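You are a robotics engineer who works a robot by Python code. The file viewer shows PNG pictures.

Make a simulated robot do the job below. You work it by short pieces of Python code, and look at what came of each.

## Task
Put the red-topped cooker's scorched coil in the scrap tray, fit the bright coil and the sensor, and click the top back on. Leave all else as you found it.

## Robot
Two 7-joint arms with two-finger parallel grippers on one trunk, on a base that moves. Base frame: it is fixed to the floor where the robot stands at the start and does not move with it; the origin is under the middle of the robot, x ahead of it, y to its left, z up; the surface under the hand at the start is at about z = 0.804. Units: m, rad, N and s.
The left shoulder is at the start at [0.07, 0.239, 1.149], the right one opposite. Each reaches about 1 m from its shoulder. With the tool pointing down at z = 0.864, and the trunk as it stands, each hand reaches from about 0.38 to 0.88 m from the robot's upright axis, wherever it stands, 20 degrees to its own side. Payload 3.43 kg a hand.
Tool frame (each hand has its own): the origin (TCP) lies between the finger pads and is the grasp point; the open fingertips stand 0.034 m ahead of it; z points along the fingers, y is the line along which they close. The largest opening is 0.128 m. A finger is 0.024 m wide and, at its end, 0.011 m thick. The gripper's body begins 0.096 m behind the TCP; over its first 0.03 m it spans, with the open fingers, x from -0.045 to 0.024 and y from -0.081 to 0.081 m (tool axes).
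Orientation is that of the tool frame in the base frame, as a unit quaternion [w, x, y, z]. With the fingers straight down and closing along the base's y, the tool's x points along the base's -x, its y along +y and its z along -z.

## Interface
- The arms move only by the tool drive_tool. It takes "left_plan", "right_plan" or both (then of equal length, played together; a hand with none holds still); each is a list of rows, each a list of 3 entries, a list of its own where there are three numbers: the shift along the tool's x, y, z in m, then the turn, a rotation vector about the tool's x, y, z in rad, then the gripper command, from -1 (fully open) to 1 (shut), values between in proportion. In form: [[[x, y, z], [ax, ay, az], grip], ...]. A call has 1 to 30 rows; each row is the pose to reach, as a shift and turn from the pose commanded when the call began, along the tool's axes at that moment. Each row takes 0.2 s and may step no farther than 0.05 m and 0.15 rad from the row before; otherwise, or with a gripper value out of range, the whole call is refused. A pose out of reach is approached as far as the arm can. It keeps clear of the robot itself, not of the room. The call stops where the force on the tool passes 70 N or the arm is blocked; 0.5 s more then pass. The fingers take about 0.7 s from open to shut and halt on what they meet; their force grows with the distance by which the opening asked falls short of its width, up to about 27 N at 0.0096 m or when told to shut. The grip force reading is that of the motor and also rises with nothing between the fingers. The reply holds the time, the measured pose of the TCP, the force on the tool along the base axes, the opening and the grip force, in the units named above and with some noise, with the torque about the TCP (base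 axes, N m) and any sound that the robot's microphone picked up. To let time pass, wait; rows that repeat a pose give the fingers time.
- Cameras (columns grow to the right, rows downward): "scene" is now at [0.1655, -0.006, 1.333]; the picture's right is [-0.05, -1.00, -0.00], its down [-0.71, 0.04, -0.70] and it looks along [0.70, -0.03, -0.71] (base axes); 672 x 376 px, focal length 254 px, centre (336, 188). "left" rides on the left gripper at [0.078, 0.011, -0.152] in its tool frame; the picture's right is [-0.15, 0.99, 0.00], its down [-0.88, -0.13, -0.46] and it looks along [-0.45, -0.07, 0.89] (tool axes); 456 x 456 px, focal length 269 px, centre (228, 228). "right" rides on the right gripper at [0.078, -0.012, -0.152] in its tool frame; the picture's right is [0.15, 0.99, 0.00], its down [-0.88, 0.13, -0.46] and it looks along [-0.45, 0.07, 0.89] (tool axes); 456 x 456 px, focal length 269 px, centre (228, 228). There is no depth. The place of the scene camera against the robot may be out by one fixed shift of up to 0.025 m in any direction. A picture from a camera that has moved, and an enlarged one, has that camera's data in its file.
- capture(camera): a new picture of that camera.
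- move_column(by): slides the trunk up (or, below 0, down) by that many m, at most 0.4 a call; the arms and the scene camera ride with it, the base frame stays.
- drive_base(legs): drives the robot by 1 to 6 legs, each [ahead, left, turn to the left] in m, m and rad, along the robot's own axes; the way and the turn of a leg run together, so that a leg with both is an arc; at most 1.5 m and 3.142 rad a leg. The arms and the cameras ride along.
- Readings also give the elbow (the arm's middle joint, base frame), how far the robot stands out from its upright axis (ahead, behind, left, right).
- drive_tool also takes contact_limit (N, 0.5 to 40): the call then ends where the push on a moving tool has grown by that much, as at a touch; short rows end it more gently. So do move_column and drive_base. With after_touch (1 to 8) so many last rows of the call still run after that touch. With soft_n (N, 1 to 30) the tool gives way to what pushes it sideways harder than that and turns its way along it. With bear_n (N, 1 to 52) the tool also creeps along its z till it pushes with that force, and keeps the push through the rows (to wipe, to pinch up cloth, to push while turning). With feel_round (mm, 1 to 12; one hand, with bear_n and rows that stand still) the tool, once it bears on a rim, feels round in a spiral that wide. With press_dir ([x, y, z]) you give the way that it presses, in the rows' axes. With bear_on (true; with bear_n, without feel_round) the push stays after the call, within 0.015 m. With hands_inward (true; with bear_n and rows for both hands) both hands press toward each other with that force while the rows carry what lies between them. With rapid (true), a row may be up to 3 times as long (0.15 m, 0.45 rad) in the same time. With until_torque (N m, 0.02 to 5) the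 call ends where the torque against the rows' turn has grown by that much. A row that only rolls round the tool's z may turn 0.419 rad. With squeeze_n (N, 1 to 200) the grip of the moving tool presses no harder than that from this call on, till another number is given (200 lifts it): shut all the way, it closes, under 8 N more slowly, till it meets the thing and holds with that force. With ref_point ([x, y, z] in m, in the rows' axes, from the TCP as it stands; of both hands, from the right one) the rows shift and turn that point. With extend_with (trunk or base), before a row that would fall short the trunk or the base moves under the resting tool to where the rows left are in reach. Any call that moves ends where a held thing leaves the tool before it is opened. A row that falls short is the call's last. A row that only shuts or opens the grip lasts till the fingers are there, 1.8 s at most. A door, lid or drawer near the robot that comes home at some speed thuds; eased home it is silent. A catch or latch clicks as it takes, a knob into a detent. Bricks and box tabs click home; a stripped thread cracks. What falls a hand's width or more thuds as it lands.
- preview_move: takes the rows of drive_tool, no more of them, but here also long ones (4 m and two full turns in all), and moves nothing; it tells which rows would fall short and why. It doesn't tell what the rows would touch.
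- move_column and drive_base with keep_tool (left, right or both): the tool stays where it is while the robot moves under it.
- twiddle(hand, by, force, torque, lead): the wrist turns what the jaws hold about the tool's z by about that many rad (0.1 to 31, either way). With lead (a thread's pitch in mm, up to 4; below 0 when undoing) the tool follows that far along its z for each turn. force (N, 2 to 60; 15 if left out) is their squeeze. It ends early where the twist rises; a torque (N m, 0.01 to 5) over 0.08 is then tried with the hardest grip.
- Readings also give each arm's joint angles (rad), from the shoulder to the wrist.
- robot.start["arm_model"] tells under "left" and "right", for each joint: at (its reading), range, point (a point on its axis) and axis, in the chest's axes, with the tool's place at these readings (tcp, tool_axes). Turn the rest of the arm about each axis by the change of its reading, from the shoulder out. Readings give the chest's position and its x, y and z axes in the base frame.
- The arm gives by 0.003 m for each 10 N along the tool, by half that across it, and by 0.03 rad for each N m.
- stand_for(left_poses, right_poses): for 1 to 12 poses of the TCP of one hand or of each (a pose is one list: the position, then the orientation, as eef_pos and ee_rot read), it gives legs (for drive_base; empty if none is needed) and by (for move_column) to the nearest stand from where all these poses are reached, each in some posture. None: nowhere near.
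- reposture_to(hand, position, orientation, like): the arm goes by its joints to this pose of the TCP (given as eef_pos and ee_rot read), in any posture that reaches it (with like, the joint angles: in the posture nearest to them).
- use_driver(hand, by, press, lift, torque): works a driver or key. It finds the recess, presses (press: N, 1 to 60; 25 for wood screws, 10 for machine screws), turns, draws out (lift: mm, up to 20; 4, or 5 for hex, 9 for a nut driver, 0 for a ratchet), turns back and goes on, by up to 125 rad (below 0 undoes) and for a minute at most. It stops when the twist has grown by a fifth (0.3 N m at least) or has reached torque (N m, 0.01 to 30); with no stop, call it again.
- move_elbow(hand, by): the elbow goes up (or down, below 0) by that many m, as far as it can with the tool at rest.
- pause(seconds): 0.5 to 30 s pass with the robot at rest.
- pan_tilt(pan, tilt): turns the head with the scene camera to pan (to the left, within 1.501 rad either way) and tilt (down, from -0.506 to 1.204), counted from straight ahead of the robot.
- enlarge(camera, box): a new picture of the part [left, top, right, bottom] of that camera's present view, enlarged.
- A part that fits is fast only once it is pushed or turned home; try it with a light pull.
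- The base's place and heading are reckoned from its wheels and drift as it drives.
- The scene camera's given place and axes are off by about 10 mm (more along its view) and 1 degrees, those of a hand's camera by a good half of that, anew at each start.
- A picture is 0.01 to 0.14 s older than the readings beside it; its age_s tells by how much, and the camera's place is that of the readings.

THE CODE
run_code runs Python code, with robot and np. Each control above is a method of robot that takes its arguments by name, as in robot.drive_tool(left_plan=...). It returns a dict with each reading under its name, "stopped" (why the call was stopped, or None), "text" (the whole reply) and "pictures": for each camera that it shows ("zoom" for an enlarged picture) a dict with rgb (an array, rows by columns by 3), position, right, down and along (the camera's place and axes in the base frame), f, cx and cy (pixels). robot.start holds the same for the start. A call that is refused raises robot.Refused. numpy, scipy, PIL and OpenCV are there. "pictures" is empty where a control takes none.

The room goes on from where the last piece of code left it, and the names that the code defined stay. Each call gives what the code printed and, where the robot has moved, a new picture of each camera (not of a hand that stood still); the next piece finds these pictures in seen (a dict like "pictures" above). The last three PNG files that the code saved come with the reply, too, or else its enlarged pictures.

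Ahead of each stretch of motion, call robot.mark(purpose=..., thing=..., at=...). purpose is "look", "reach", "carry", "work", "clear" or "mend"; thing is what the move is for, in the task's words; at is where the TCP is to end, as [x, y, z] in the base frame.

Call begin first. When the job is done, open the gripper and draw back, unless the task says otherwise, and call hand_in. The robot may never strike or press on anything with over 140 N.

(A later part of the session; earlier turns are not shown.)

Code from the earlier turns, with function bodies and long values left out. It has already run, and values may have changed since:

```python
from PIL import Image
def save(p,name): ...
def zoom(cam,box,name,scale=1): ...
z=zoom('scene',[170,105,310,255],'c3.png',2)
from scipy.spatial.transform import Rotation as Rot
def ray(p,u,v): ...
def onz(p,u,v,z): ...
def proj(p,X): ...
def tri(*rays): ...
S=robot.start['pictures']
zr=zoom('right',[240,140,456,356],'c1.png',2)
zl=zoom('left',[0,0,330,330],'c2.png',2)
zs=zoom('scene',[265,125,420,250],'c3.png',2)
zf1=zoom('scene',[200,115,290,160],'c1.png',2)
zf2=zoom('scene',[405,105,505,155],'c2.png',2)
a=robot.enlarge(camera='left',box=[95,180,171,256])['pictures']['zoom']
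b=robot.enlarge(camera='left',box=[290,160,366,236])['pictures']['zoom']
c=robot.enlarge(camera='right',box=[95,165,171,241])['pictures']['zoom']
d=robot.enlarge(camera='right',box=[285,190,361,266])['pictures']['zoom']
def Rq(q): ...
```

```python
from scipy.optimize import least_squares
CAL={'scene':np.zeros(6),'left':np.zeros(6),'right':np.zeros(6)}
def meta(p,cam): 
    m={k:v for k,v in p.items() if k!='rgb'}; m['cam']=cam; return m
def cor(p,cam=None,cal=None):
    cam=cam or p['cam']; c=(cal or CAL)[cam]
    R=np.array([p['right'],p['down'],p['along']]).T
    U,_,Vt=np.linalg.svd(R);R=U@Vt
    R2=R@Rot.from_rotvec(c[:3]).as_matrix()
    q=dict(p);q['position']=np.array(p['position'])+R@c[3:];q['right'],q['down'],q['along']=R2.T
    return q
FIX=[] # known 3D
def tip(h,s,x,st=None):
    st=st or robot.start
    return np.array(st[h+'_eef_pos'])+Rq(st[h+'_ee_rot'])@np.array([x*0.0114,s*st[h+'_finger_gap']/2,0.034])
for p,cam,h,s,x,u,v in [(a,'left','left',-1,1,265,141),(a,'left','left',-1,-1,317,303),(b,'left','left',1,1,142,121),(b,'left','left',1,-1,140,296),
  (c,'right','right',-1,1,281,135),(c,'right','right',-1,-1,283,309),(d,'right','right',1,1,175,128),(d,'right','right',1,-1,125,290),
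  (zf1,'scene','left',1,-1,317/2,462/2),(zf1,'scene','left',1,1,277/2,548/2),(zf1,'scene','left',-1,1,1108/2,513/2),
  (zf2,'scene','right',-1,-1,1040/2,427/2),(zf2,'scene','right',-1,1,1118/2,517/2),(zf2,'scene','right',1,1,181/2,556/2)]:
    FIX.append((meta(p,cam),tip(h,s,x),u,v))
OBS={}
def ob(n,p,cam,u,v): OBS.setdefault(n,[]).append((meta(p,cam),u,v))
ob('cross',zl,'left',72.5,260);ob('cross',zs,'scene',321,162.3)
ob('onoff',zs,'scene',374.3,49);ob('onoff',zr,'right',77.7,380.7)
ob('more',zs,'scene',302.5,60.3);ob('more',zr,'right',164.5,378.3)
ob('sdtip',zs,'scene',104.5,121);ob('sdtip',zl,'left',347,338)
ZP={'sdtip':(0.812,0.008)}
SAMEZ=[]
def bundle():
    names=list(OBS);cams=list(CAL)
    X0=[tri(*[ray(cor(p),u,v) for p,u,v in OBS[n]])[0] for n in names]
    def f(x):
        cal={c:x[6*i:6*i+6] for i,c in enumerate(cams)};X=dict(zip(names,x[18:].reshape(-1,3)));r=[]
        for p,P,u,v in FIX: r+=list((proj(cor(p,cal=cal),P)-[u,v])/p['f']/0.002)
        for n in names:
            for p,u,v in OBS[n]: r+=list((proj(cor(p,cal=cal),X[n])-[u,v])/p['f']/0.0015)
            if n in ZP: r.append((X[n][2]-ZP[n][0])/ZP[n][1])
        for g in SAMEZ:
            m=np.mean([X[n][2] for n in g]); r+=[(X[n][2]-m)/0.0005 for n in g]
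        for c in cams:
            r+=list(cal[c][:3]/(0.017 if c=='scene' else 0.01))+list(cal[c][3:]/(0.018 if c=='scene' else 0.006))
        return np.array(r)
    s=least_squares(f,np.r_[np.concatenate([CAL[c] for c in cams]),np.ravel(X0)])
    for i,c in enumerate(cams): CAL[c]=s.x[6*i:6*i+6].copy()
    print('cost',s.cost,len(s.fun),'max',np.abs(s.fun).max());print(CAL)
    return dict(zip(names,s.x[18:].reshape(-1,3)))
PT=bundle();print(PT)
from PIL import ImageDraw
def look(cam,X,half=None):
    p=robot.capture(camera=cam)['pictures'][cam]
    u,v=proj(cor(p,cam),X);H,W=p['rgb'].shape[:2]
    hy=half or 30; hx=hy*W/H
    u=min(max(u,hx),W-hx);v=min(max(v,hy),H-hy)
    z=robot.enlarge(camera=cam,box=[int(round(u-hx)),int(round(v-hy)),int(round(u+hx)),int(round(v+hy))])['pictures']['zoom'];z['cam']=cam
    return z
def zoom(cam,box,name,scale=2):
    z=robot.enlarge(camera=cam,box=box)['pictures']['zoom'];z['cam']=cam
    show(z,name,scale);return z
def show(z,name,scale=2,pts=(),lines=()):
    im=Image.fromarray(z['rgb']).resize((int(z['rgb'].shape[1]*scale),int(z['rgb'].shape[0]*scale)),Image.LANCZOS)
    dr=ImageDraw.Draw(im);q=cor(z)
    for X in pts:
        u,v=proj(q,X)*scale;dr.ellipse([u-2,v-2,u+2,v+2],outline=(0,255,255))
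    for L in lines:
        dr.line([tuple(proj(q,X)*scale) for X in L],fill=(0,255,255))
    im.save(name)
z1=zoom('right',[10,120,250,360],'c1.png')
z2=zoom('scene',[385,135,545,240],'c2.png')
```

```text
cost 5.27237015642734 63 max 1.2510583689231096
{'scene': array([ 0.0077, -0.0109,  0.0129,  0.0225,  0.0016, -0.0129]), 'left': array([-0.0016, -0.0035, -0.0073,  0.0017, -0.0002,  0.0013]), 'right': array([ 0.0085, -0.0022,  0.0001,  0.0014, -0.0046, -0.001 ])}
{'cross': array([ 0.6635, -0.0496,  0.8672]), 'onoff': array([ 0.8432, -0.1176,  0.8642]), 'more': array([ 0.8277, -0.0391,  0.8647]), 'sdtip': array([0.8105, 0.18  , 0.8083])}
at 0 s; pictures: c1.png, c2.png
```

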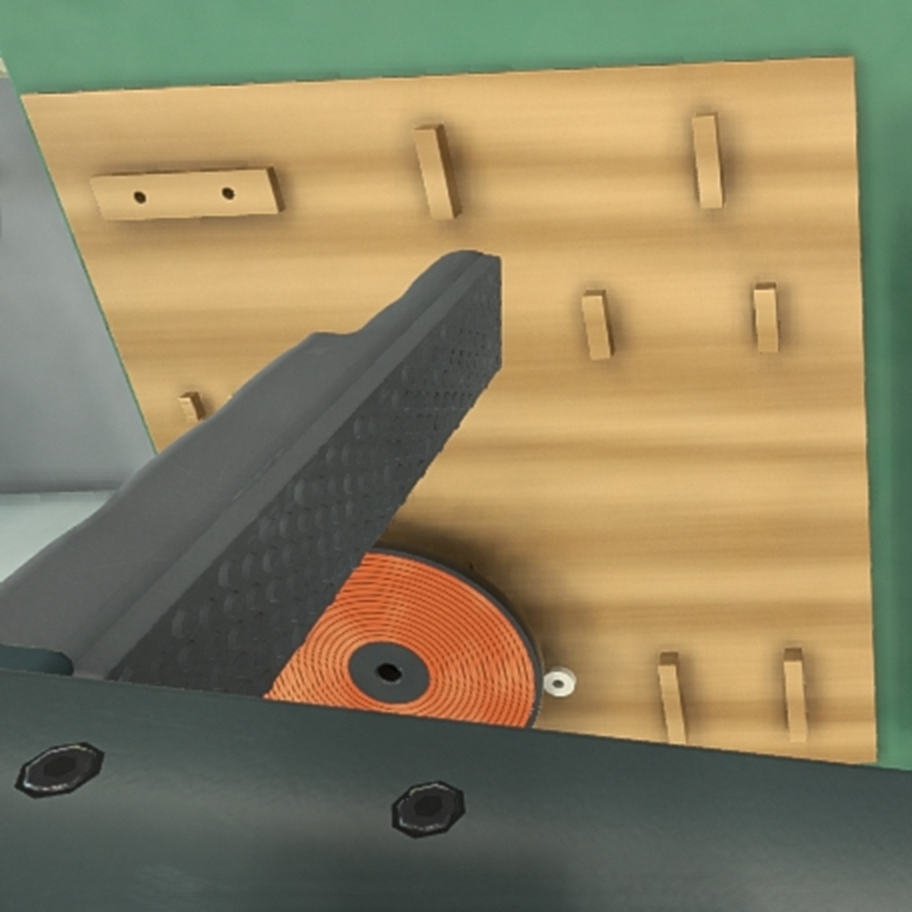

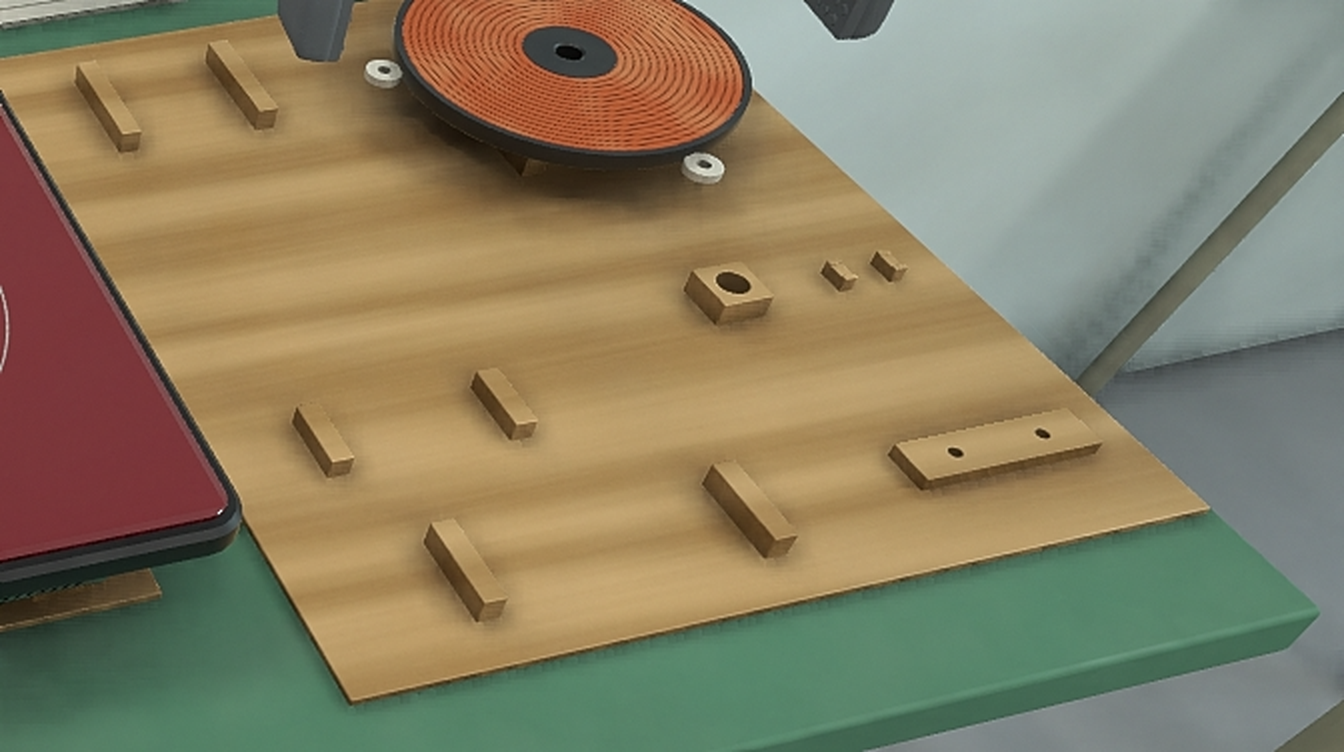

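```python
z3=zoom('left',[90,0,400,310],'c1.png')
z4=zoom('scene',[175,140,300,252],'c2.png')
```

```text
at 0 s; pictures: c1.png, c2.png
```

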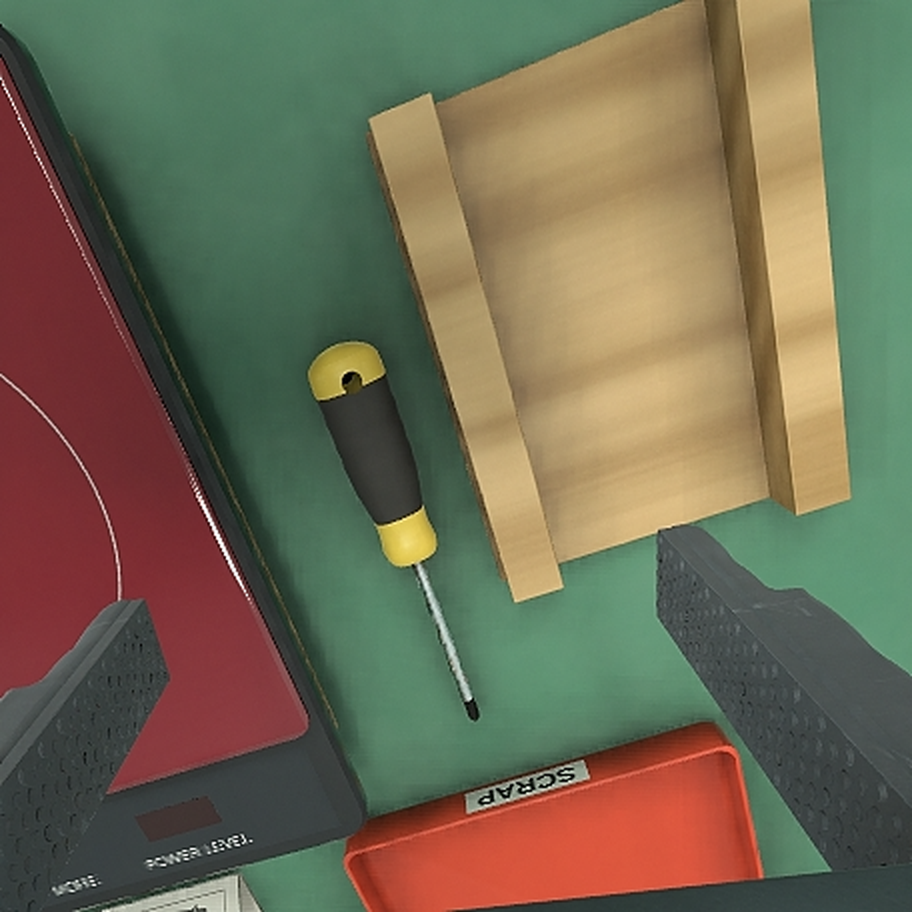

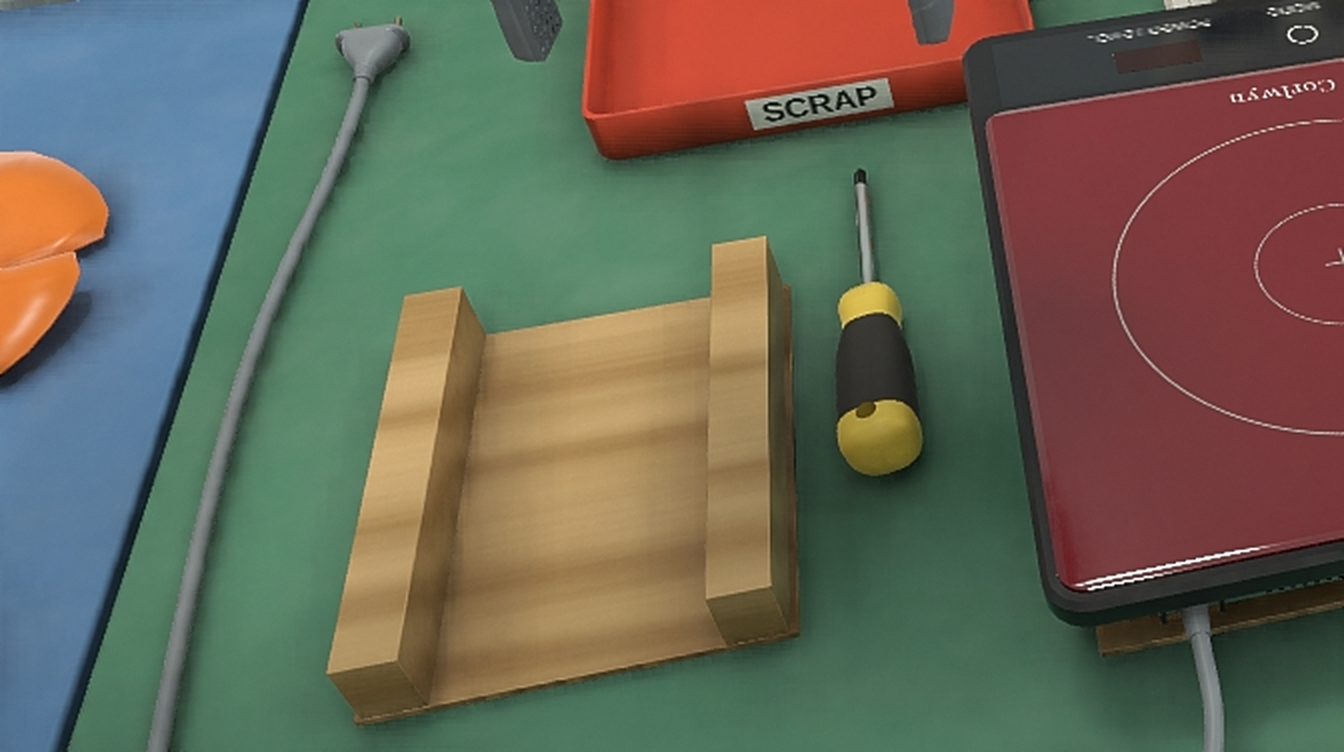

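```python
def ob2(n,*a):
    for i in range(0,len(a),3): ob(n,a[i],a[i]['cam'],a[i+1]/2,a[i+2]/2)
zs['cam']='scene';zl['cam']='left';zr['cam']='right';zf1['cam']=zf2['cam']='scene'
ob2('b_nl',z1,853,57,z2,353,700);ob2('b_nr',z1,21,95,z2,1210,509)
ob2('h1',z1,228,193,z2,955.5,452.5);ob2('h2',z1,140,197,z2,1043,433.5)
ob2('coilc',z1,389.5,672,z2,569.5,51.5);ob2('ear1',z1,558,684,z2,384,70)
ob2('s1',z1,723,207,z2,430,523);ob2('s2',z1,778,350,z2,296,406)
ob2('cr1',z3,369,119,z4,772,586);ob2('cr2',z3,431,93,z4,706,598);ob2('cr3',z3,514,602,z4,766,236);ob2('cr4',z3,563,589,z4,712,244)
ob2('cr5',z3,799,515,z4,461,287);ob2('cr6',z3,851,499,z4,405,296)
ob2('lab1',z3,590,779,z4,745,100);ob2('lab2',z3,468,814,z4,888,78)
ob2('disp',z3,178,818,z4,1158,57)
SAMEZ[:]=[['cr1','cr2','cr3','cr4','cr5','cr6'],['b_nl','b_nr'],['h1','h2']]
ZP['b_nl']=(0.806,0.002)
PT=bundle()
for k,v in PT.items(): print(k,v)
def Z(p,u,v,z,s=2): return onz(cor(p),u/s,v/s,z)
zt=PT['cross'][2]
for n,L in {'nl':[(zl,228,25),(zs,388,620),(zr,873,95)],'nr':[(zs,1040,492),(zr,90,126)],'fl':[(zl,543,690),(zs,321,193)],'fr':[(zs,826,114),(zr,84,724)]}.items():
    print(n,[Z(*l,zt) for l in L])
```

```text
cost 9.257592431670698 142 max 1.3779377929357568
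{'scene': array([ 0.0056, -0.0126,  0.0123,  0.0239,  0.0004, -0.0122]), 'left': array([-0.0055,  0.0032, -0.0075,  0.0002, -0.001 ,  0.001 ]), 'right': array([ 0.0111, -0.0022,  0.0012,  0.0014, -0.004 , -0.0012])}
cross [ 0.6649 -0.0497  0.8654]
onoff [ 0.8434 -0.1175  0.8629]
more [ 0.8278 -0.039   0.8638]
sdtip [0.8139 0.1813 0.8048]
b_nl [ 0.5194 -0.2514  0.8038]
b_nr [ 0.5862 -0.6019  0.8036]
h1 [ 0.6153 -0.5158  0.8093]
h2 [ 0.6228 -0.5546  0.8093]
coilc [ 0.8615 -0.4488  0.8297]
ear1 [ 0.863  -0.361   0.8227]
s1 [ 0.5886 -0.2985  0.8142]
s2 [ 0.6541 -0.266   0.8116]
cr1 [0.5417 0.1686 0.8311]
cr2 [0.5373 0.1917 0.8312]
cr3 [0.7365 0.2061 0.8312]
cr4 [0.7331 0.2293 0.8312]
cr5 [0.7124 0.3349 0.8312]
cr6 [0.7082 0.3571 0.8312]
lab1 [0.8482 0.2394 0.8239]
lab2 [0.8649 0.1716 0.8209]
disp [0.8153 0.0298 0.8624]
nl [array([0.5059, 0.0527, 0.8654]), array([0.5072, 0.0554, 0.8654]), array([0.5049, 0.0552, 0.8654])]
nr [array([ 0.5548, -0.2068,  0.8654]), array([ 0.5542, -0.2075,  0.8654])]
fl [array([0.7749, 0.1061, 0.8654]), array([0.7739, 0.1062, 0.8654])]
fr [array([ 0.8227, -0.1564,  0.8654]), array([ 0.8233, -0.1557,  0.8654])]
at 0 s; pictures: none, as the robot has not moved
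```

```python
def avgzoom(cam,box,n=4):
    zs_=[robot.enlarge(camera=cam,box=box)['pictures']['zoom'] for i in range(n)]
    z=dict(zs_[0]);z['rgb']=np.mean([q['rgb'] for q in zs_],0).round().astype(np.uint8);z['cam']=cam;return z
def gam(z,g=0.5):
    q=dict(z);q['rgb']=(255*(z['rgb']/255.)**g).astype(np.uint8);return q
e1=avgzoom('scene',[288,216,332,241]);show(gam(e1),'c1.png')
e2=avgzoom('scene',[370,198,414,223]);show(gam(e2),'c2.png')
e3=avgzoom('left',[50,0,150,100]);show(gam(e3),'c3.png')
```

```text
at 0 s; pictures: c1.png, c2.png, c3.png
```

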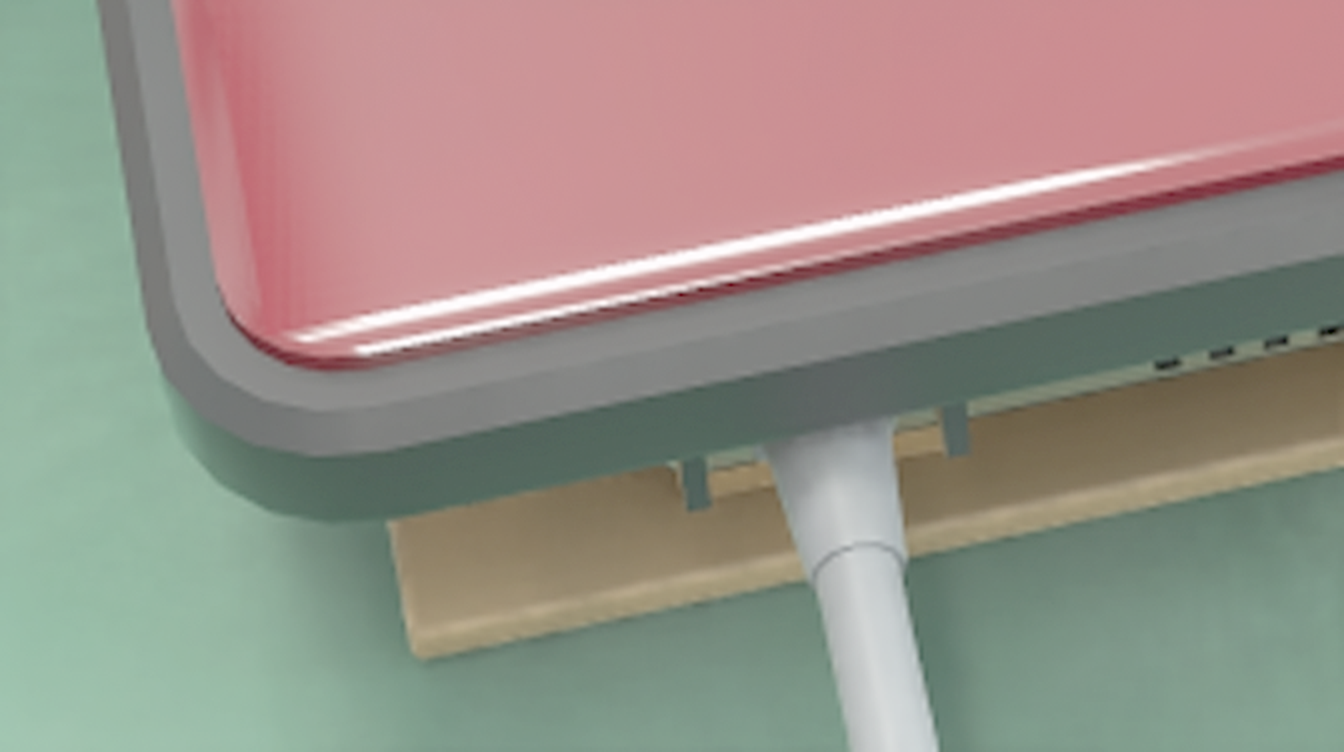

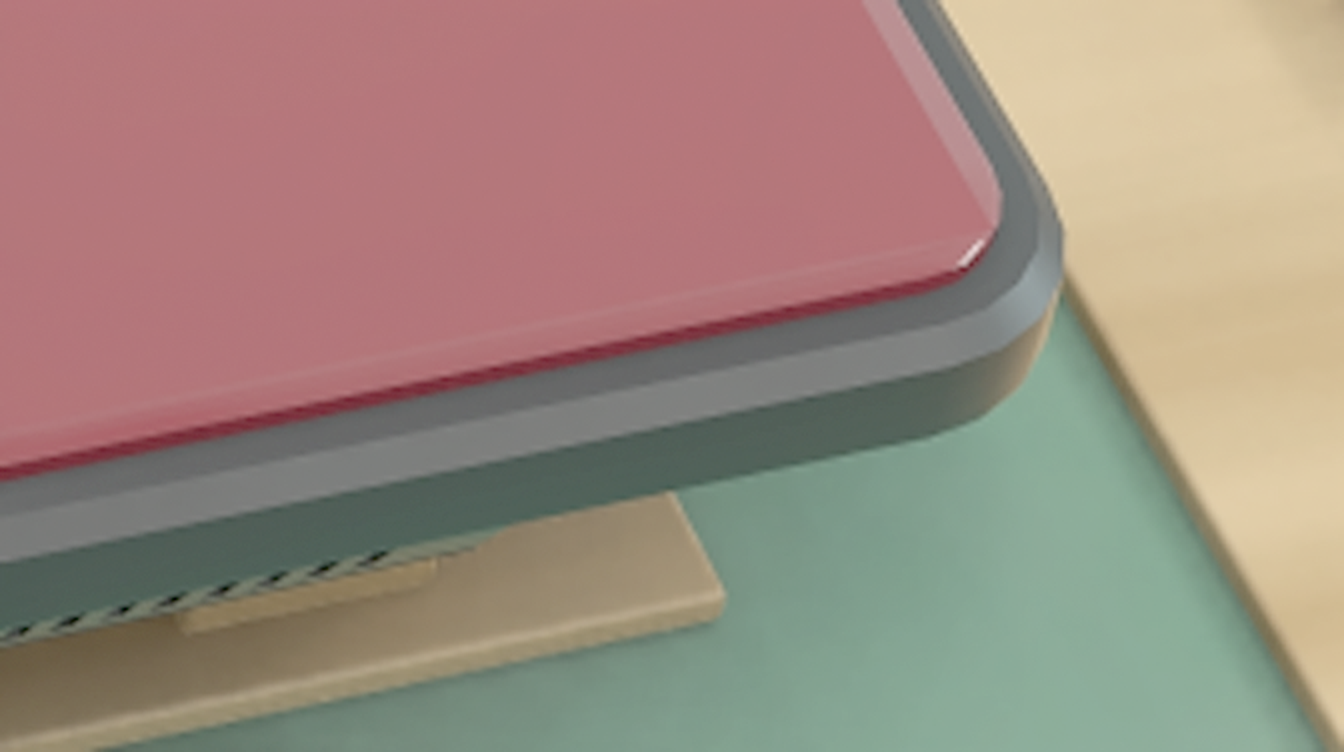

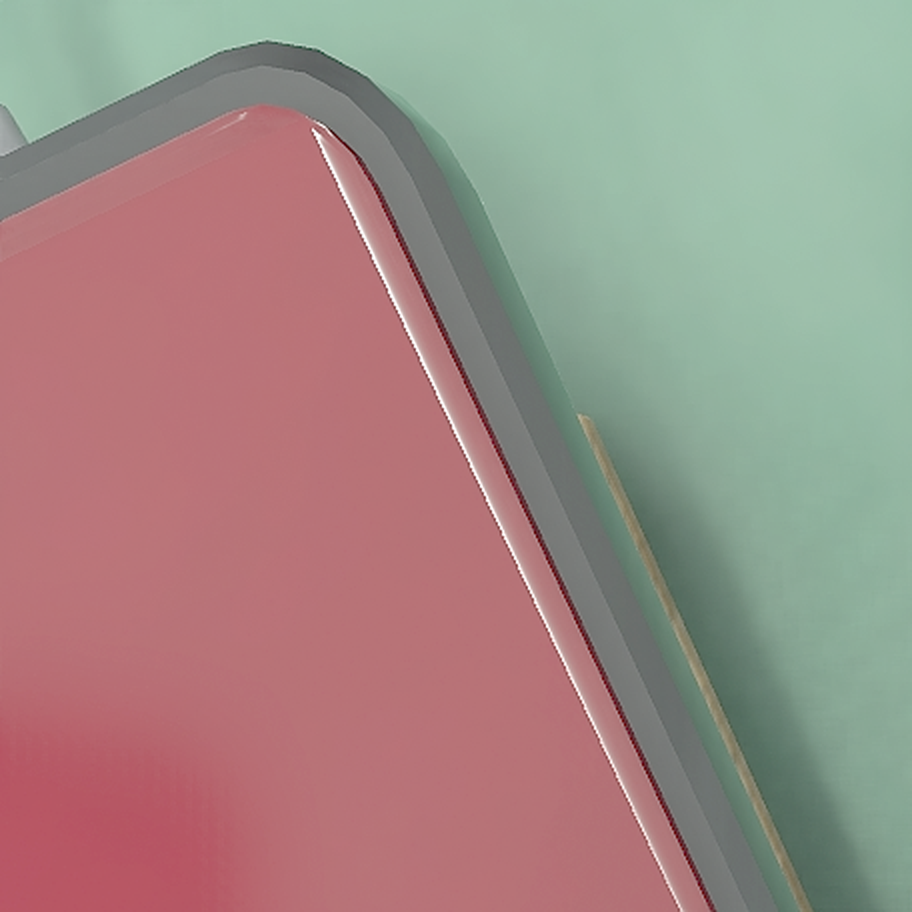

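```python
yaw=np.radians(10.75);O=np.array([0.6649,-0.0497,0])
def Rz(a): return Rot.from_rotvec([0,0,a]).as_matrix()
RC=Rz(yaw)
def C(u,v,z): return O+RC@np.array([u,v,z])
def toC(X): return RC.T@(np.array(X)-O)
def onplane(p,u,v,P,n,s=2):
    o,d=ray(cor(p),u/s,v/s);return o+d*((P-o)@n)/(d@n)
for zz in (0.863,0.859):
  print(zz)
  print('near flat edge',toC(Z(e1,700,337,zz)),toC(Z(e2,500,407,zz)),toC(Z(e3,100,131,zz)))
  print('near chamfer edge',toC(Z(e1,700,385,zz)),toC(Z(e2,500,457,zz)),toC(Z(e3,100,110,zz)),toC(Z(zr,400,88,zz)))
  print('left chamfer edge',toC(Z(e1,128,200,zz)),toC(Z(e3,600,515,zz)),toC(Z(zs,306,180,zz)),toC(Z(zl,560,690,zz)))
  print('right edge',toC(Z(e2,1000,110,zz)),toC(Z(zr,80,300,zz)),toC(Z(zr,75,700,zz)),toC(Z(zs,835,115,zz)))
  print('far edge',toC(Z(zs,560,88,zz)),toC(Z(zl,480,818,zz)),toC(Z(zr,420,812,zz)))
print('skirt bottom',toC(onplane(e1,600,478,C(-0.145,0,0),RC[:,0])),toC(onplane(e1,600,405,C(-0.145,0,0),RC[:,0])),toC(onplane(e2,800,465,C(-0.145,0,0),RC[:,0])))
print('skirt bottom',toC(onplane(e3,580,412,C(0,0.14,0),RC[:,1])),toC(onplane(zr,70,300,C(0,-0.14,0),RC[:,1])))
for n in ('cr1','cr2','cr3','cr4','cr5','cr6','coilc','ear1','sdtip','b_nl','b_nr'): print(n,toC(PT[n]))
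print('sd handle',toC(tri(ray(cor(z3),350/2,379/2),ray(cor(z4),866/2,409/2))[0]))
print('tray',[toC(Z(zf1,u,v,0.83)) for u,v in [(362,680),(398,172),(1262,52)]],toC(Z(z3,342,850,0.83)),toC(Z(z3,738,745,0.83)))
print('jig',toC(Z(e1,418,655,0.803)),toC(Z(e2,722,615,0.803)))
print('coil rim',[np.linalg.norm(Z(zf2,u,v,0.829)-PT['coilc']) for u,v in [(286,500),(956,605),(530,367),(700,731)]])
print('ears',[toC(Z(p,u,v,0.8227))-toC(PT['coilc']) for p,u,v in [(zf2,266,574),(zf2,648,378),(z2,704,164)]])
print('sensor holder',Z(z2,733,283,0.812),toC(Z(z2,733,283,0.812)))
s0=dict(S['scene']);s0['cam']='scene'
print('table edge',[toC(Z(s0,u,v,0.803,1)) for u,v in [(124,322),(555,220),(184,135)]])
print('card base',[toC(Z(s0,u,v,0.803,1)) for u,v in [(310,142),(410,133)]])
```

```text
0.863
near flat edge [-0.14    0.0973  0.863 ] [-0.1392 -0.0881  0.863 ] [-0.1409  0.1083  0.863 ]
near chamfer edge [-0.1445  0.0981  0.863 ] [-0.1441 -0.0861  0.863 ] [-0.1424  0.1093  0.863 ] [-0.1463 -0.028   0.863 ]
left chamfer edge [-0.116   0.1386  0.863 ] [-0.0952  0.1399  0.863 ] [0.1521 0.1394 0.863 ] [0.1412 0.1398 0.863 ]
right edge [-0.1195 -0.1402  0.863 ] [-0.072 -0.137  0.863] [ 0.1236 -0.1376  0.863 ] [ 0.1362 -0.1398  0.863 ]
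far edge [ 0.1989 -0.003   0.863 ] [0.2039 0.0685 0.863 ] [0.2005 0.0277 0.863 ]
0.859
near flat edge [-0.137   0.0972  0.859 ] [-0.1362 -0.0898  0.859 ] [-0.1423  0.1066  0.859 ]
near chamfer edge [-0.1415  0.0979  0.859 ] [-0.1411 -0.0878  0.859 ] [-0.1438  0.1076  0.859 ] [-0.1453 -0.0264  0.859 ]
left chamfer edge [-0.1128  0.1388  0.859 ] [-0.096   0.1386  0.859 ] [0.1575 0.1396 0.859 ] [0.1434 0.1385 0.859 ]
right edge [-0.1163 -0.1423  0.859 ] [-0.0703 -0.1366  0.859 ] [ 0.1273 -0.1372  0.859 ] [ 0.1415 -0.1419  0.859 ]
far edge [ 0.2048 -0.004   0.859 ] [0.2069 0.0664 0.859 ] [0.205  0.0298 0.859 ]
skirt bottom [-0.145   0.1067  0.8546] [-0.145   0.1058  0.8638] [-0.145  -0.1128  0.855 ]
skirt bottom [-0.106   0.14    0.8546] [-0.0687 -0.14    0.8549]
cr1 [-0.0803  0.2374  0.8311]
cr2 [-0.0804  0.261   0.8312]
cr3 [0.1181 0.238  0.8312]
cr4 [0.1191 0.2613 0.8312]
cr5 [0.1184 0.369  0.8312]
cr6 [0.1184 0.3916 0.8312]
coilc [ 0.1188 -0.4287  0.8297]
ear1 [ 0.1366 -0.3428  0.8227]
sdtip [0.1895 0.1992 0.8048]
b_nl [-0.1806 -0.1711  0.8038]
b_nr [-0.1803 -0.5278  0.8036]
sd handle [0.0007 0.1995 0.8308]
tray [array([0.2297, 0.3253, 0.83  ]), array([0.4492, 0.331 , 0.83  ]), array([0.4514, 0.1079, 0.83  ])] [0.2322 0.1078 0.83  ] [0.233  0.3268 0.83  ]
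jig [-0.1217  0.1234  0.803 ] [-0.1216 -0.1237  0.803 ]
coil rim [np.float64(0.08096243883740417), np.float64(0.08068506289824502), np.float64(0.08257331275843924), np.float64(0.07732757829406743)]
ears [array([ 0.0183,  0.0857, -0.007 ]), array([ 0.0747, -0.0574, -0.007 ]), array([-0.0844, -0.018 , -0.007 ])]
sensor holder [ 0.7145 -0.4699  0.812 ] [-0.0296 -0.4221  0.812 ]
table edge [array([-0.2318,  0.495 ,  0.803 ]), array([-0.2304, -0.528 ,  0.803 ]), array([0.4574, 0.4985, 0.803 ])]
card base [array([0.2846, 0.0346, 0.803 ]), array([ 0.2443, -0.3424,  0.803 ])]
at 0 s; pictures: none, as the robot has not moved
```

```python
from scipy.spatial.transform import Slerp
from scipy.interpolate import CubicSpline, PchipInterpolator
ST=dict(robot.start)
def pose(h,st=None):
    st=st or ST; return np.array(st[h+'_eef_pos']),Rq(st[h+'_ee_rot'])
CMD={h:pose(h) for h in ('left','right')};GRIP={'left':-1,'right':-1}
def qof(R):
    q=Rot.from_matrix(R).as_quat();return [float(q[3]),float(q[0]),float(q[1]),float(q[2])]
def g_of(gap): return float(np.clip(1-2*gap/0.128,-1,1))
def rows_of(h,traj,base=None):
    P0,R0=base or CMD[h]
    return [[(R0.T@(P-P0)).tolist(),Rot.from_matrix(R0.T@R).as_rotvec().tolist(),float(g)] for P,R,g in traj]
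def path(h,wps,ns,start=None):
    # wps: [(P,R,g)], ns rows per leg; smooth through the waypoints, easing at both ends
    P0,R0=start or CMD[h];t=np.r_[0,np.cumsum(ns)]
    Y=np.array([np.r_[P0,0,0,0,GRIP[h]]]+[np.r_[P,Rot.from_matrix(R@R0.T).as_rotvec(),g] for P,R,g in wps])
    f=PchipInterpolator(np.r_[-1,t,t[-1]+1],np.vstack([Y[0],Y,Y[-1]]))
    return [(y[:3],Rot.from_rotvec(y[3:6]).as_matrix()@R0,float(np.clip(y[6],-1,1))) for y in f(np.arange(1,t[-1]+1))]
def upd(r):
    global ST
    ST={**ST,**{k:v for k,v in r.items() if k!='pictures'}}
def rep(r,full=False):
    upd(r)
    if full: print(r['text']);return
    print('t',r.get('time_s'),'stopped:',r['stopped'])
    known=('time_s','left_','right_','trunk','robot x','stands','chest','head')
    for l in r['text'].split('\n'):
        if not l.startswith(known): print('  >',l)
    for h in ('left','right'):
        print(' ',h,'C',toC(ST[h+'_eef_pos']),'F',RC.T@np.array(ST[h+'_wrist_force']),'T',RC.T@np.array(ST[h+'_wrist_torque']),'gap',ST[h+'_finger_gap'],ST[h+'_grip_force'])
def go(T,preview=False,**kw):
    a={h+'_plan':rows_of(h,T[h]) for h in T}
    if preview:
        print(robot.preview_move(**a)['text']);return
    r=robot.drive_tool(**a,**kw);rep(r)
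    for h in T:
        if r['stopped'] or 'bear_n' in kw or 'soft_n' in kw: CMD[h]=pose(h)
        else: CMD[h]=(T[h][-1][0],T[h][-1][1])
        GRIP[h]=T[h][-1][2]
    return r
UP=np.array([0,0,1.])
def sideR(n,th):
    z=-np.cos(th)*UP-np.sin(th)*n;x=np.cos(th)*n-np.sin(th)*UP
    return np.array([x,np.cross(z,x),z]).T
def sidepose(Pc,n,th,ov):
    R=sideR(n,th);return Pc-R@np.array([-0.0117,0,0.034-ov]),R
SG={'left':1,'right':-1}
TH=np.radians(12)
def toppose(h,u,vc,z,clear=0,hw=0.139): return sidepose(C(u,vc+SG[h]*(hw+clear),z),SG[h]*RC[:,1],TH,0.007)
print(robot.start['arm_model'])
T={h:path(h,[(*toppose(h,0.04,0,0.875,0.02),-1)],[19]) for h in SG}
go(T,preview=True)
def pl(P,R): return [float(x) for x in P]+qof(R)
def sf(L,Rr): print(robot.stand_for(left_poses=[pl(*p) for p in L],right_poses=[pl(*p) for p in Rr])['text'])
def coilpose(h,Pc,ang=0,d=0.066,th=np.radians(8)):
    n=Rz(ang)@RC[:,1]*SG[h];return sidepose(Pc+n*d,n,th,0.005)
tp={h:[toppose(h,0.04,0,0.853),toppose(h,0.04,0.365,0.823)] for h in SG}
cp={h:[coilpose(h,C(0,0,0.845))] for h in SG};sp={h:[coilpose(h,C(0.335,0.217,0.815))] for h in SG};npz={h:[coilpose(h,C(0.119,-0.429,0.823),0.35)] for h in SG}
sf(tp['left'],tp['right']);sf(cp['left']+sp['left'],cp['right']+sp['right']);sf(cp['left']+npz['left'],cp['right']+npz['right'])
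sf(*[tp[h]+cp[h]+sp[h]+npz[h] for h in SG]);sf(*[tp[h]+cp[h]+sp[h] for h in SG]);sf(*[tp[h]+cp[h]+npz[h] for h in SG])
print('handle',[toC(Z(z3,u,v,0.818)) for u,v in [(340,341),(412,567),(309,380),(385,365)]])
print('cable',[toC(Z(z4,u,v,0.806)) for u,v in [(362,80),(265,330),(205,520),(160,740)]])
```

```text
{'left': {'at': [1.65632, 0.5154, -1.39539, 1.50325, -1.5125, 1.79053, -2.14117], 'range': [[-1.15192, 2.96706], [-0.40143, 2.56563], [-2.56563, 2.56563], [0.03491, 2.51327], [-2.86234, 2.86234], [-2.00713, 2.00713], [-3.00197, 3.00197]], 'point': [[0.0648, 0.1638, 0.0006], [0.0648, 0.2399, 0.0006], [0.1762, 0.3033, 0.0106], [0.4513, 0.4232, 0.0411], [0.535, 0.3526, 0.0671], [0.6552, 0.1646, 0.1181], [0.6557, 0.1646, 0.0631]], 'axis': [[0.0, -1.0, 0.0004], [-0.0899, 0.0004, 0.996], [-0.8666, -0.4929, -0.078], [0.1742, -0.1523, -0.9729], [-0.5251, 0.8214, -0.2226], [0.8417, 0.5398, 0.0064], [-0.0079, 0.0006, 1.0]], 'slides': [False, False, False, False, False, False, False], 'tcp': [0.6571, 0.1645, -0.1179], 'tool_axes': [[-1.0, 0.0002, -0.0079], [0.0002, 1.0, -0.0006], [0.0079, -0.0006, -1.0]]}, 'right': {'at': [1.6612, 0.78714, -1.14441, 1.88775, -1.34338, 2.01044, -1.97624], 'range': [[-1.15192, 2.96706], [-0.40143, 2.56563], [-2.56563, 2.56563], [0.03491, 2.51327], [-2.86234, 2.86234], [-2.00713, 2.00713], [-3.00197, 3.00197]], 'point': [[0.0648, -0.1628, 0.0007], [0.0648, -0.2389, 0.0008], [0.1551, -0.33, 0.0094], [0.3855, -0.5214, 0.045], [0.4515, -0.4472, 0.098], [0.5325, -0.2569, 0.196], [0.5329, -0.2569, 0.141]], 'axis': [[0.0, -1.0, 0.0004], [0.0948, -0.0004, -0.9955], [0.7027, -0.7083, 0.0673], [-0.378, -0.2915, 0.8787], [0.3538, 0.8316, 0.4281], [-0.9187, 0.3948, -0.0076], [0.008, -0.0005, -1.0]], 'slides': [False, False, False, False, False, False, False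], 'tcp': [0.5344, -0.257, -0.04], 'tool_axes': [[-1.0, 0.0004, -0.008], [0.0004, 1.0, -0.0005], [0.008, -0.0005, -1.0]]}}
left hand would fall short: row 12, 13, 14, 15, 16, 17, 18, 19 (row 12: joint 7 at its end (1 is at the shoulder); short by 0.007 m and 0.07 rad; another posture of the arm reaches the last pose; with extend_with the robot looks for a place from which the rows are in reach)
right hand would fall short: row 10, 11, 12, 13, 14, 15, 16, 17, 18, 19 (row 10: joint 7 at its end (1 is at the shoulder); short by 0.021 m and 0.14 rad; another posture of the arm reaches the last pose; with extend_with the robot looks for a place from which the rows are in reach)
legs: [[0.075, 0.075, 0.0]]
by: 0.0
legs: [[0.3, 0.075, 0.0]]
by: 0.1
legs: [[0.3, -0.225, 0.0]]
by: 0.1
legs: None
by: None
legs: [[0.3, 0.075, 0.0]]
by: 0.1
legs: [[0.3, -0.15, 0.0]]
by: 0.1
handle [array([-0.0136,  0.1997,  0.818 ]), array([0.0908, 0.1965, 0.818 ]), array([-0.0034,  0.1816,  0.818 ]), array([0.0013, 0.2144, 0.818 ])]
cable [array([0.3293, 0.4514, 0.806 ]), array([0.1415, 0.4644, 0.806 ]), array([0.0305, 0.4665, 0.806 ]), array([-0.0753,  0.4597,  0.806 ])]
at 0 s; pictures: scene
```

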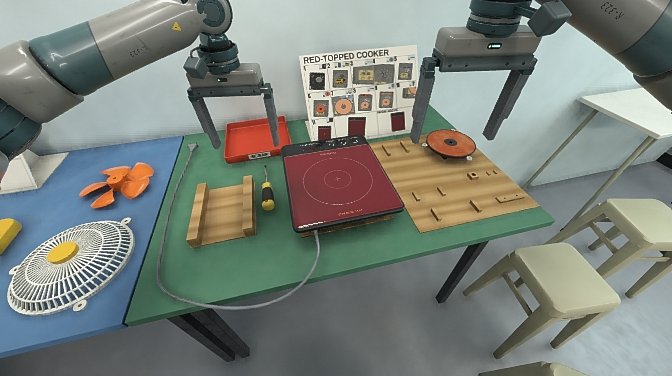

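```python
def sideR(n,th):   # hand camera on the inner side
    z=-np.cos(th)*UP-np.sin(th)*n;x=-(np.cos(th)*n-np.sin(th)*UP)
    return np.array([x,np.cross(z,x),z]).T
def sidepose(Pc,n,th,ov):
    R=sideR(n,th);return Pc-R@np.array([0.0117,0,0.034-ov]),R
robot.mark(purpose='look',thing='floor and cooker',at=[float(x) for x in CMD['left'][0]])
r=robot.pan_tilt(pan=-0.2,tilt=1.0);rep(r)
s1=robot.capture(camera='scene')['pictures']['scene'];s1['cam']='scene';show(s1,'c1.png')
print('legs',[toC(Z(s0,u,v,0,1)) for u,v in [(245,355),(228,360),(440,302)]])
print('stool feet',[toC(Z(s0,u,v,0,1)) for u,v in [(466,294),(497,356),(552,347)]],'stool2',toC(Z(s0,480,373,0.45,1)))
```

```text
t 1.1 stopped: None
  left C [0.0412 0.2093 1.024 ] F [ 0.8183  0.5571 -0.3   ] T [-0.0229 -0.0669 -0.02  ] gap 0.1283 0.1
  right C [-0.158  -0.1828  1.1026] F [ 0.4303  0.1219 -0.1   ] T [ 0.0098 -0.0019  0.    ] gap 0.1282 0.0
legs [array([-0.1245,  0.474 ,  0.    ]), array([-0.126 ,  0.5482, -0.    ]), array([-0.1243, -0.4981,  0.    ])]
stool feet [array([-0.12, -0.65, -0.  ]), array([-0.3969, -0.6223,  0.    ]), array([-0.4256, -0.8855, -0.    ])] stool2 [-0.4547 -0.301   0.45  ]
at 1 s; pictures: scene, c1.png
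```

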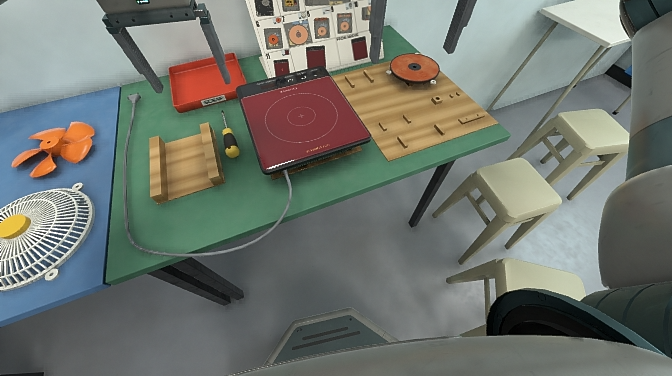

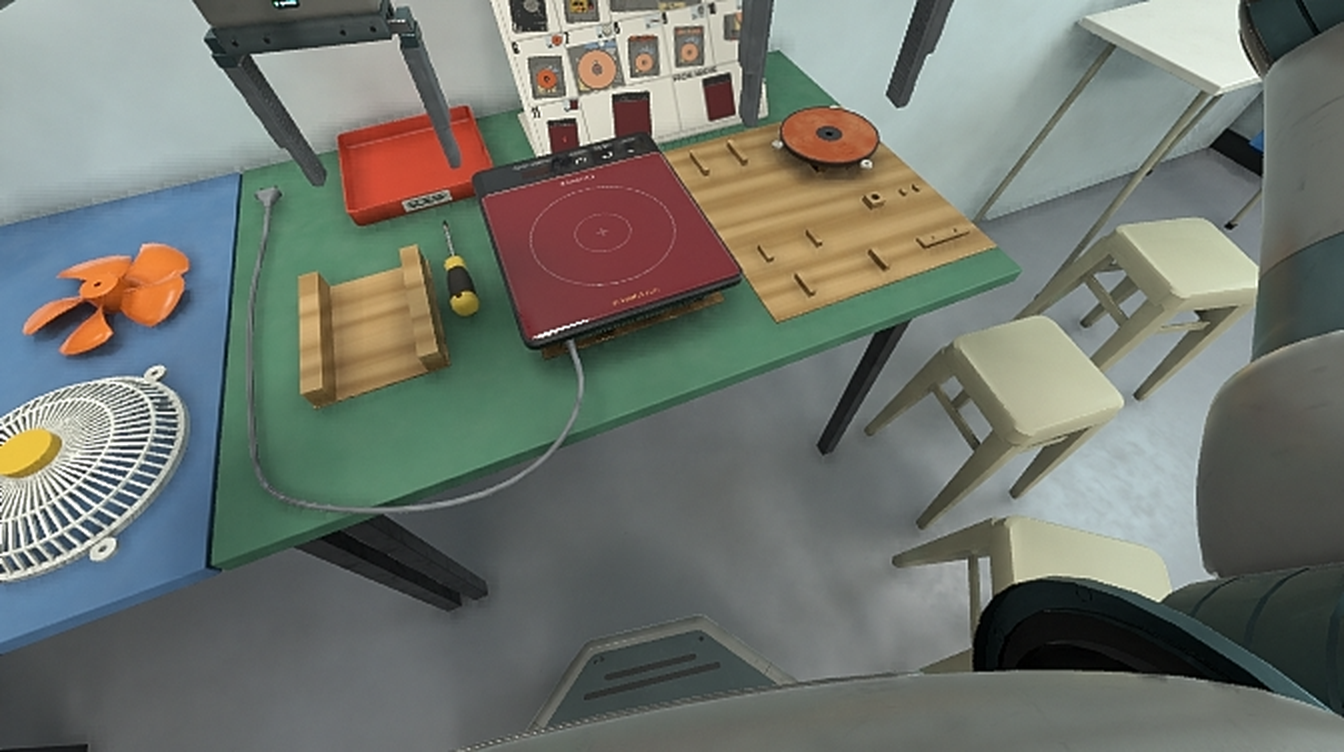

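```python
print('stool2 foot',toC(Z(s1,893,563,0)),'stool1 feet',toC(Z(s1,920,528,0)),toC(Z(s1,866,434,0)))
for zz in (0.3,0.35,0.4,0.45): print(zz,toC(Z(s1,1000,518,zz)),toC(Z(s1,955,340,zz)),toC(Z(s1,1020,435,zz)))
r0=dict(S['right']);r0['cam']='right'
print('base',tri(ray(cor(s1),702/2,614/2),ray(cor(r0),283,38)),tri(ray(cor(s1),588/2,641/2),ray(cor(r0),350,48)))
print('cross check',Z(s1,602.5,231,0.8654))
AM=robot.start['arm_model']
def fk(h,q,full=False):
    m=AM[h];R=np.eye(3);t=np.zeros(3);pts=[]
    for i in range(7):
        p=np.array(m['point'][i]);a=np.array(m['axis'][i]);pts.append(R@p+t)
        Ri=Rot.from_rotvec(a/np.linalg.norm(a)*(q[i]-m['at'][i])).as_matrix()
        t=R@(p-Ri@p)+t;R=R@Ri
    out=R@np.array(m['tcp'])+t,R@np.array(m['tool_axes']).T
    return out+(pts,) if full else out
def ik(h,P,R,stand,q0=None):
    Pc,a=stand;Rc=Rz(a);P=Rc.T@(P-Pc);R=Rc.T@R;q0=np.array(q0 if q0 is not None else AM[h]['at']);rg=np.array(AM[h]['range'])
    def f(q):
        p,r=fk(h,q);return np.r_[(p-P)*100,Rot.from_matrix(r.T@R).as_rotvec()*20,(q-q0)[:5]*0.05]
    s=least_squares(f,np.clip(q0,rg[:,0]+.01,rg[:,1]-.01),bounds=(rg[:,0],rg[:,1]))
    return s.x.round(2),round(np.linalg.norm(s.fun[:3])/100,4)
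TH=np.radians(12);TC=np.radians(15)
tp={h:[toppose(h,0.04,0,0.853),toppose(h,0.04,0.365,0.823)] for h in SG}
cp={h:[coilpose(h,C(0,0,0.845),0,0.07,TC)] for h in SG};sp={h:[coilpose(h,C(0.335,0.217,0.812),0,0.07,TC)] for h in SG};npz={h:[coilpose(h,C(0.119,-0.429,0.823),0.3,0.07,TC)] for h in SG}
for stn,sets in (((C(-0.47,0.2,1.15),yaw),(tp,cp,sp)),((C(-0.47,-0.07,1.15),yaw),(tp,cp,npz))):
    print('stand',stn)
    for s_ in sets:
        for h in SG:
            for p in s_[h]: print(h,toC(p[0]),ik(h,*p,stn))
```

```text
stool2 foot [-0.4477 -0.4926  0.    ] stool1 feet [-0.4019 -0.6083  0.    ] [-0.1213 -0.6343  0.    ]
0.3 [-0.4736 -0.6053  0.3   ] [-0.0785 -0.8159  0.3   ] [-0.3447 -0.7747  0.3   ]
0.35 [-0.4758 -0.5704  0.35  ] [-0.1    -0.7708  0.35  ] [-0.3533 -0.7316  0.35  ]
0.4 [-0.4781 -0.5356  0.4   ] [-0.1216 -0.7256  0.4   ] [-0.3618 -0.6884  0.4   ]
0.45 [-0.4804 -0.5007  0.45  ] [-0.1432 -0.6804  0.45  ] [-0.3704 -0.6452  0.45  ]
base (array([ 0.2758, -0.115 ,  0.1913]), [0.0021, 0.0021]) (array([0.2722, 0.1151, 0.1898]), [0.0059, 0.0059])
cross check [ 0.6673 -0.0495  0.8654]
stand (array([0.1658, 0.0591, 1.15  ]), np.float64(0.18762289458939044))
left [0.04   0.1561 0.877 ] (array([ 1.49,  0.32, -1.59,  1.89, -1.66,  1.34,  0.01]), np.float64(0.0))
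left [0.04   0.5211 0.847 ] (array([ 1.42,  1.12, -1.59,  2.02, -1.56,  1.3 , -0.7 ]), np.float64(0.0))
right [ 0.04   -0.1561  0.877 ] (array([ 1.34,  1.19, -1.41,  1.99, -1.52,  1.41, -0.78]), np.float64(0.0))
right [0.04   0.2089 0.847 ] (array([ 1.38,  0.4 , -1.54,  1.94, -1.74,  1.38, -0.04]), np.float64(0.0))
left [0.     0.0888 0.87  ] (array([ 1.49,  0.19, -1.63,  1.91, -1.71,  1.27,  0.16]), np.float64(0.0))
right [-0.     -0.0888  0.87  ] (array([ 1.32,  1.15, -1.43,  2.17, -1.56,  1.34, -0.58]), np.float64(0.0))
left [0.335  0.3058 0.837 ] (array([ 1.42,  0.17, -1.45,  0.62, -1.49,  1.4 , -1.15]), np.float64(0.0))
right [0.335  0.1282 0.837 ] (array([ 1.41,  0.11, -1.41,  0.57, -1.53,  1.4 , -1.14]), np.float64(0.0))
stand (array([ 0.2162, -0.2061,  1.15  ]), np.float64(0.18762289458939044))
left [0.04   0.1561 0.877 ] (array([ 1.46,  0.94, -1.56,  2.09, -1.57,  1.35, -0.44]), np.float64(0.0))
left [0.04   0.5211 0.847 ] (array([ 1.41,  1.38, -1.58,  1.52, -1.38,  1.38, -1.47]), np.float64(0.0))
right [ 0.04   -0.1561  0.877 ] (array([ 1.39,  0.62, -1.46,  2.05, -1.67,  1.43, -0.15]), np.float64(0.0))
right [0.04   0.2089 0.847 ] (array([ 1.44, -0.24, -1.62,  1.3 , -1.68,  1.31, -0.02]), np.float64(0.0))
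left [0.     0.0888 0.87  ] (array([ 1.45,  0.86, -1.58,  2.21, -1.64,  1.28, -0.22]), np.float64(0.0))
right [-0.     -0.0888  0.87  ] (array([ 1.38,  0.5 , -1.5 ,  2.12, -1.73,  1.38,  0.03]), np.float64(0.0))
left [ 0.0928 -0.3442  0.848 ] (array([ 1.47, -0.22, -1.66,  1.22, -1.69,  1.22,  0.19]), np.float64(0.0))
right [ 0.1452 -0.5138  0.848 ] (array([ 1.32,  1.03, -1.38,  1.4 , -1.43,  1.51, -1.53]), np.float64(0.0))
at 1 s; pictures: none, as the robot has not moved
```

```python
def leg_to(P,hd):
    x,y,a=ST['robot x, y, heading'];th=hd-a;d=(Rz(-a)@np.array([P[0]-x,P[1]-y,0]))[:2]
    V=np.eye(2) if abs(th)<1e-6 else np.array([[np.sin(th),np.cos(th)-1],[1-np.cos(th),np.sin(th)]])/th
    return [float(k) for k in np.linalg.solve(V,d)]+[float(th)]
def mark(p,t,P): robot.mark(purpose=p,thing=t,at=[round(float(x),4) for x in P])
lg=leg_to(C(-0.47,0.2,0),yaw);print(lg)
mark('reach','top of the red-topped cooker',C(0.196,0.364,1.024))
r=robot.drive_base(legs=[lg]);rep(r,True)
CMD={h:pose(h) for h in SG}
```

```text
[0.1690326338461874, 0.044306806646023524, 0.18562289458939044]
time_s: 3.5
left_eef_pos: [0.7863, 0.3429, 1.026]
left_ee_rot: [-0.001, -0.095, 0.996, 0.001]
left_wrist_force: [0.1, 0.0, 0.0]
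left_wrist_torque: [0.03, -0.01, 0.0]
left_finger_gap: 0.1283
left_grip_force: 0.1
left_joint angles: [1.656, 0.513, -1.396, 1.501, -1.511, 1.791, -2.142]
left_elbow: [0.5345, 0.5591, 1.1867]
right_eef_pos: [0.7455, -0.0925, 1.1037]
right_ee_rot: [-0.001, -0.094, 0.996, -0.001]
right_wrist_force: [-0.3, -0.2, -0.4]
right_wrist_torque: [0.02, -0.05, 0.02]
right_finger_gap: 0.1282
right_grip_force: 0.0
right_joint angles: [1.662, 0.787, -1.145, 1.887, -1.342, 2.011, -1.976]
right_elbow: [0.6451, -0.3843, 1.1931]
trunk travel left (down, up): [-0.629, 0.311]
robot x, y, heading: [0.162, 0.0538, 0.189]
stands out: [0.72, 0.299, 0.5, 0.605]
chest position: [0.1679, 0.0593, 1.1497]
chest axes: [[0.9822, 0.1877, -0.0042], [-0.1877, 0.9822, 0.0006], [0.0042, 0.0002, 1.0]]
head pan, tilt: [-0.201, 0.998]
at 4 s; pictures: scene, right, left
```

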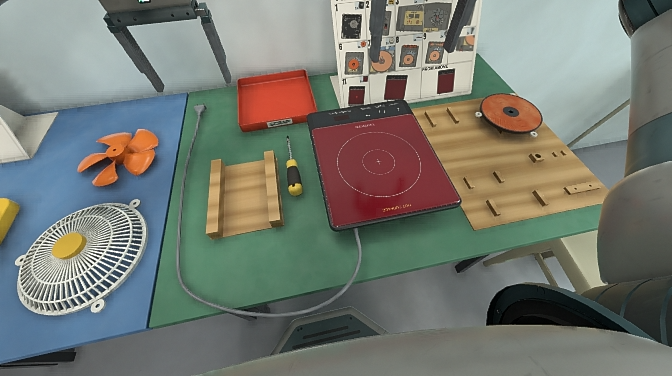

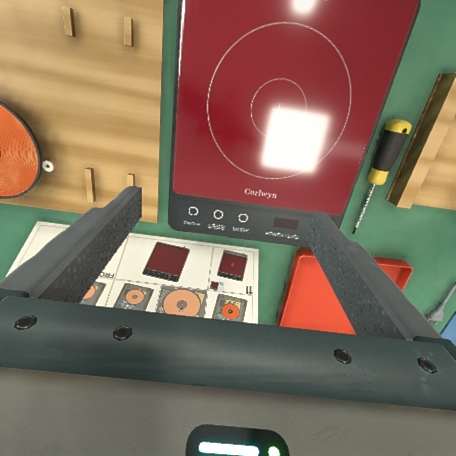

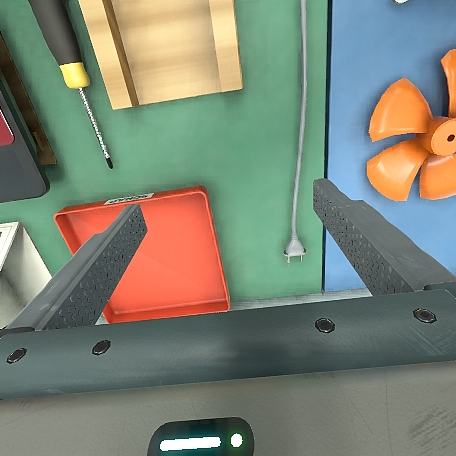

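```python
y1=avgzoom('left',[0,20,250,270]);show(gam(y1,0.6),'c1.png',pts=[PT[k] for k in ('cr3','cr4','cr5','cr6','sdtip','lab1','lab2')])
y2=avgzoom('right',[150,0,430,280],2);show(y2,'c2.png',pts=[PT[k] for k in ('cross','onoff','more','disp','cr3','cr4')])
y3=avgzoom('scene',[200,90,480,246],2);show(y3,'c3.png',pts=list(PT.values()))
```

```text
at 4 s; pictures: c1.png, c2.png, c3.png
```

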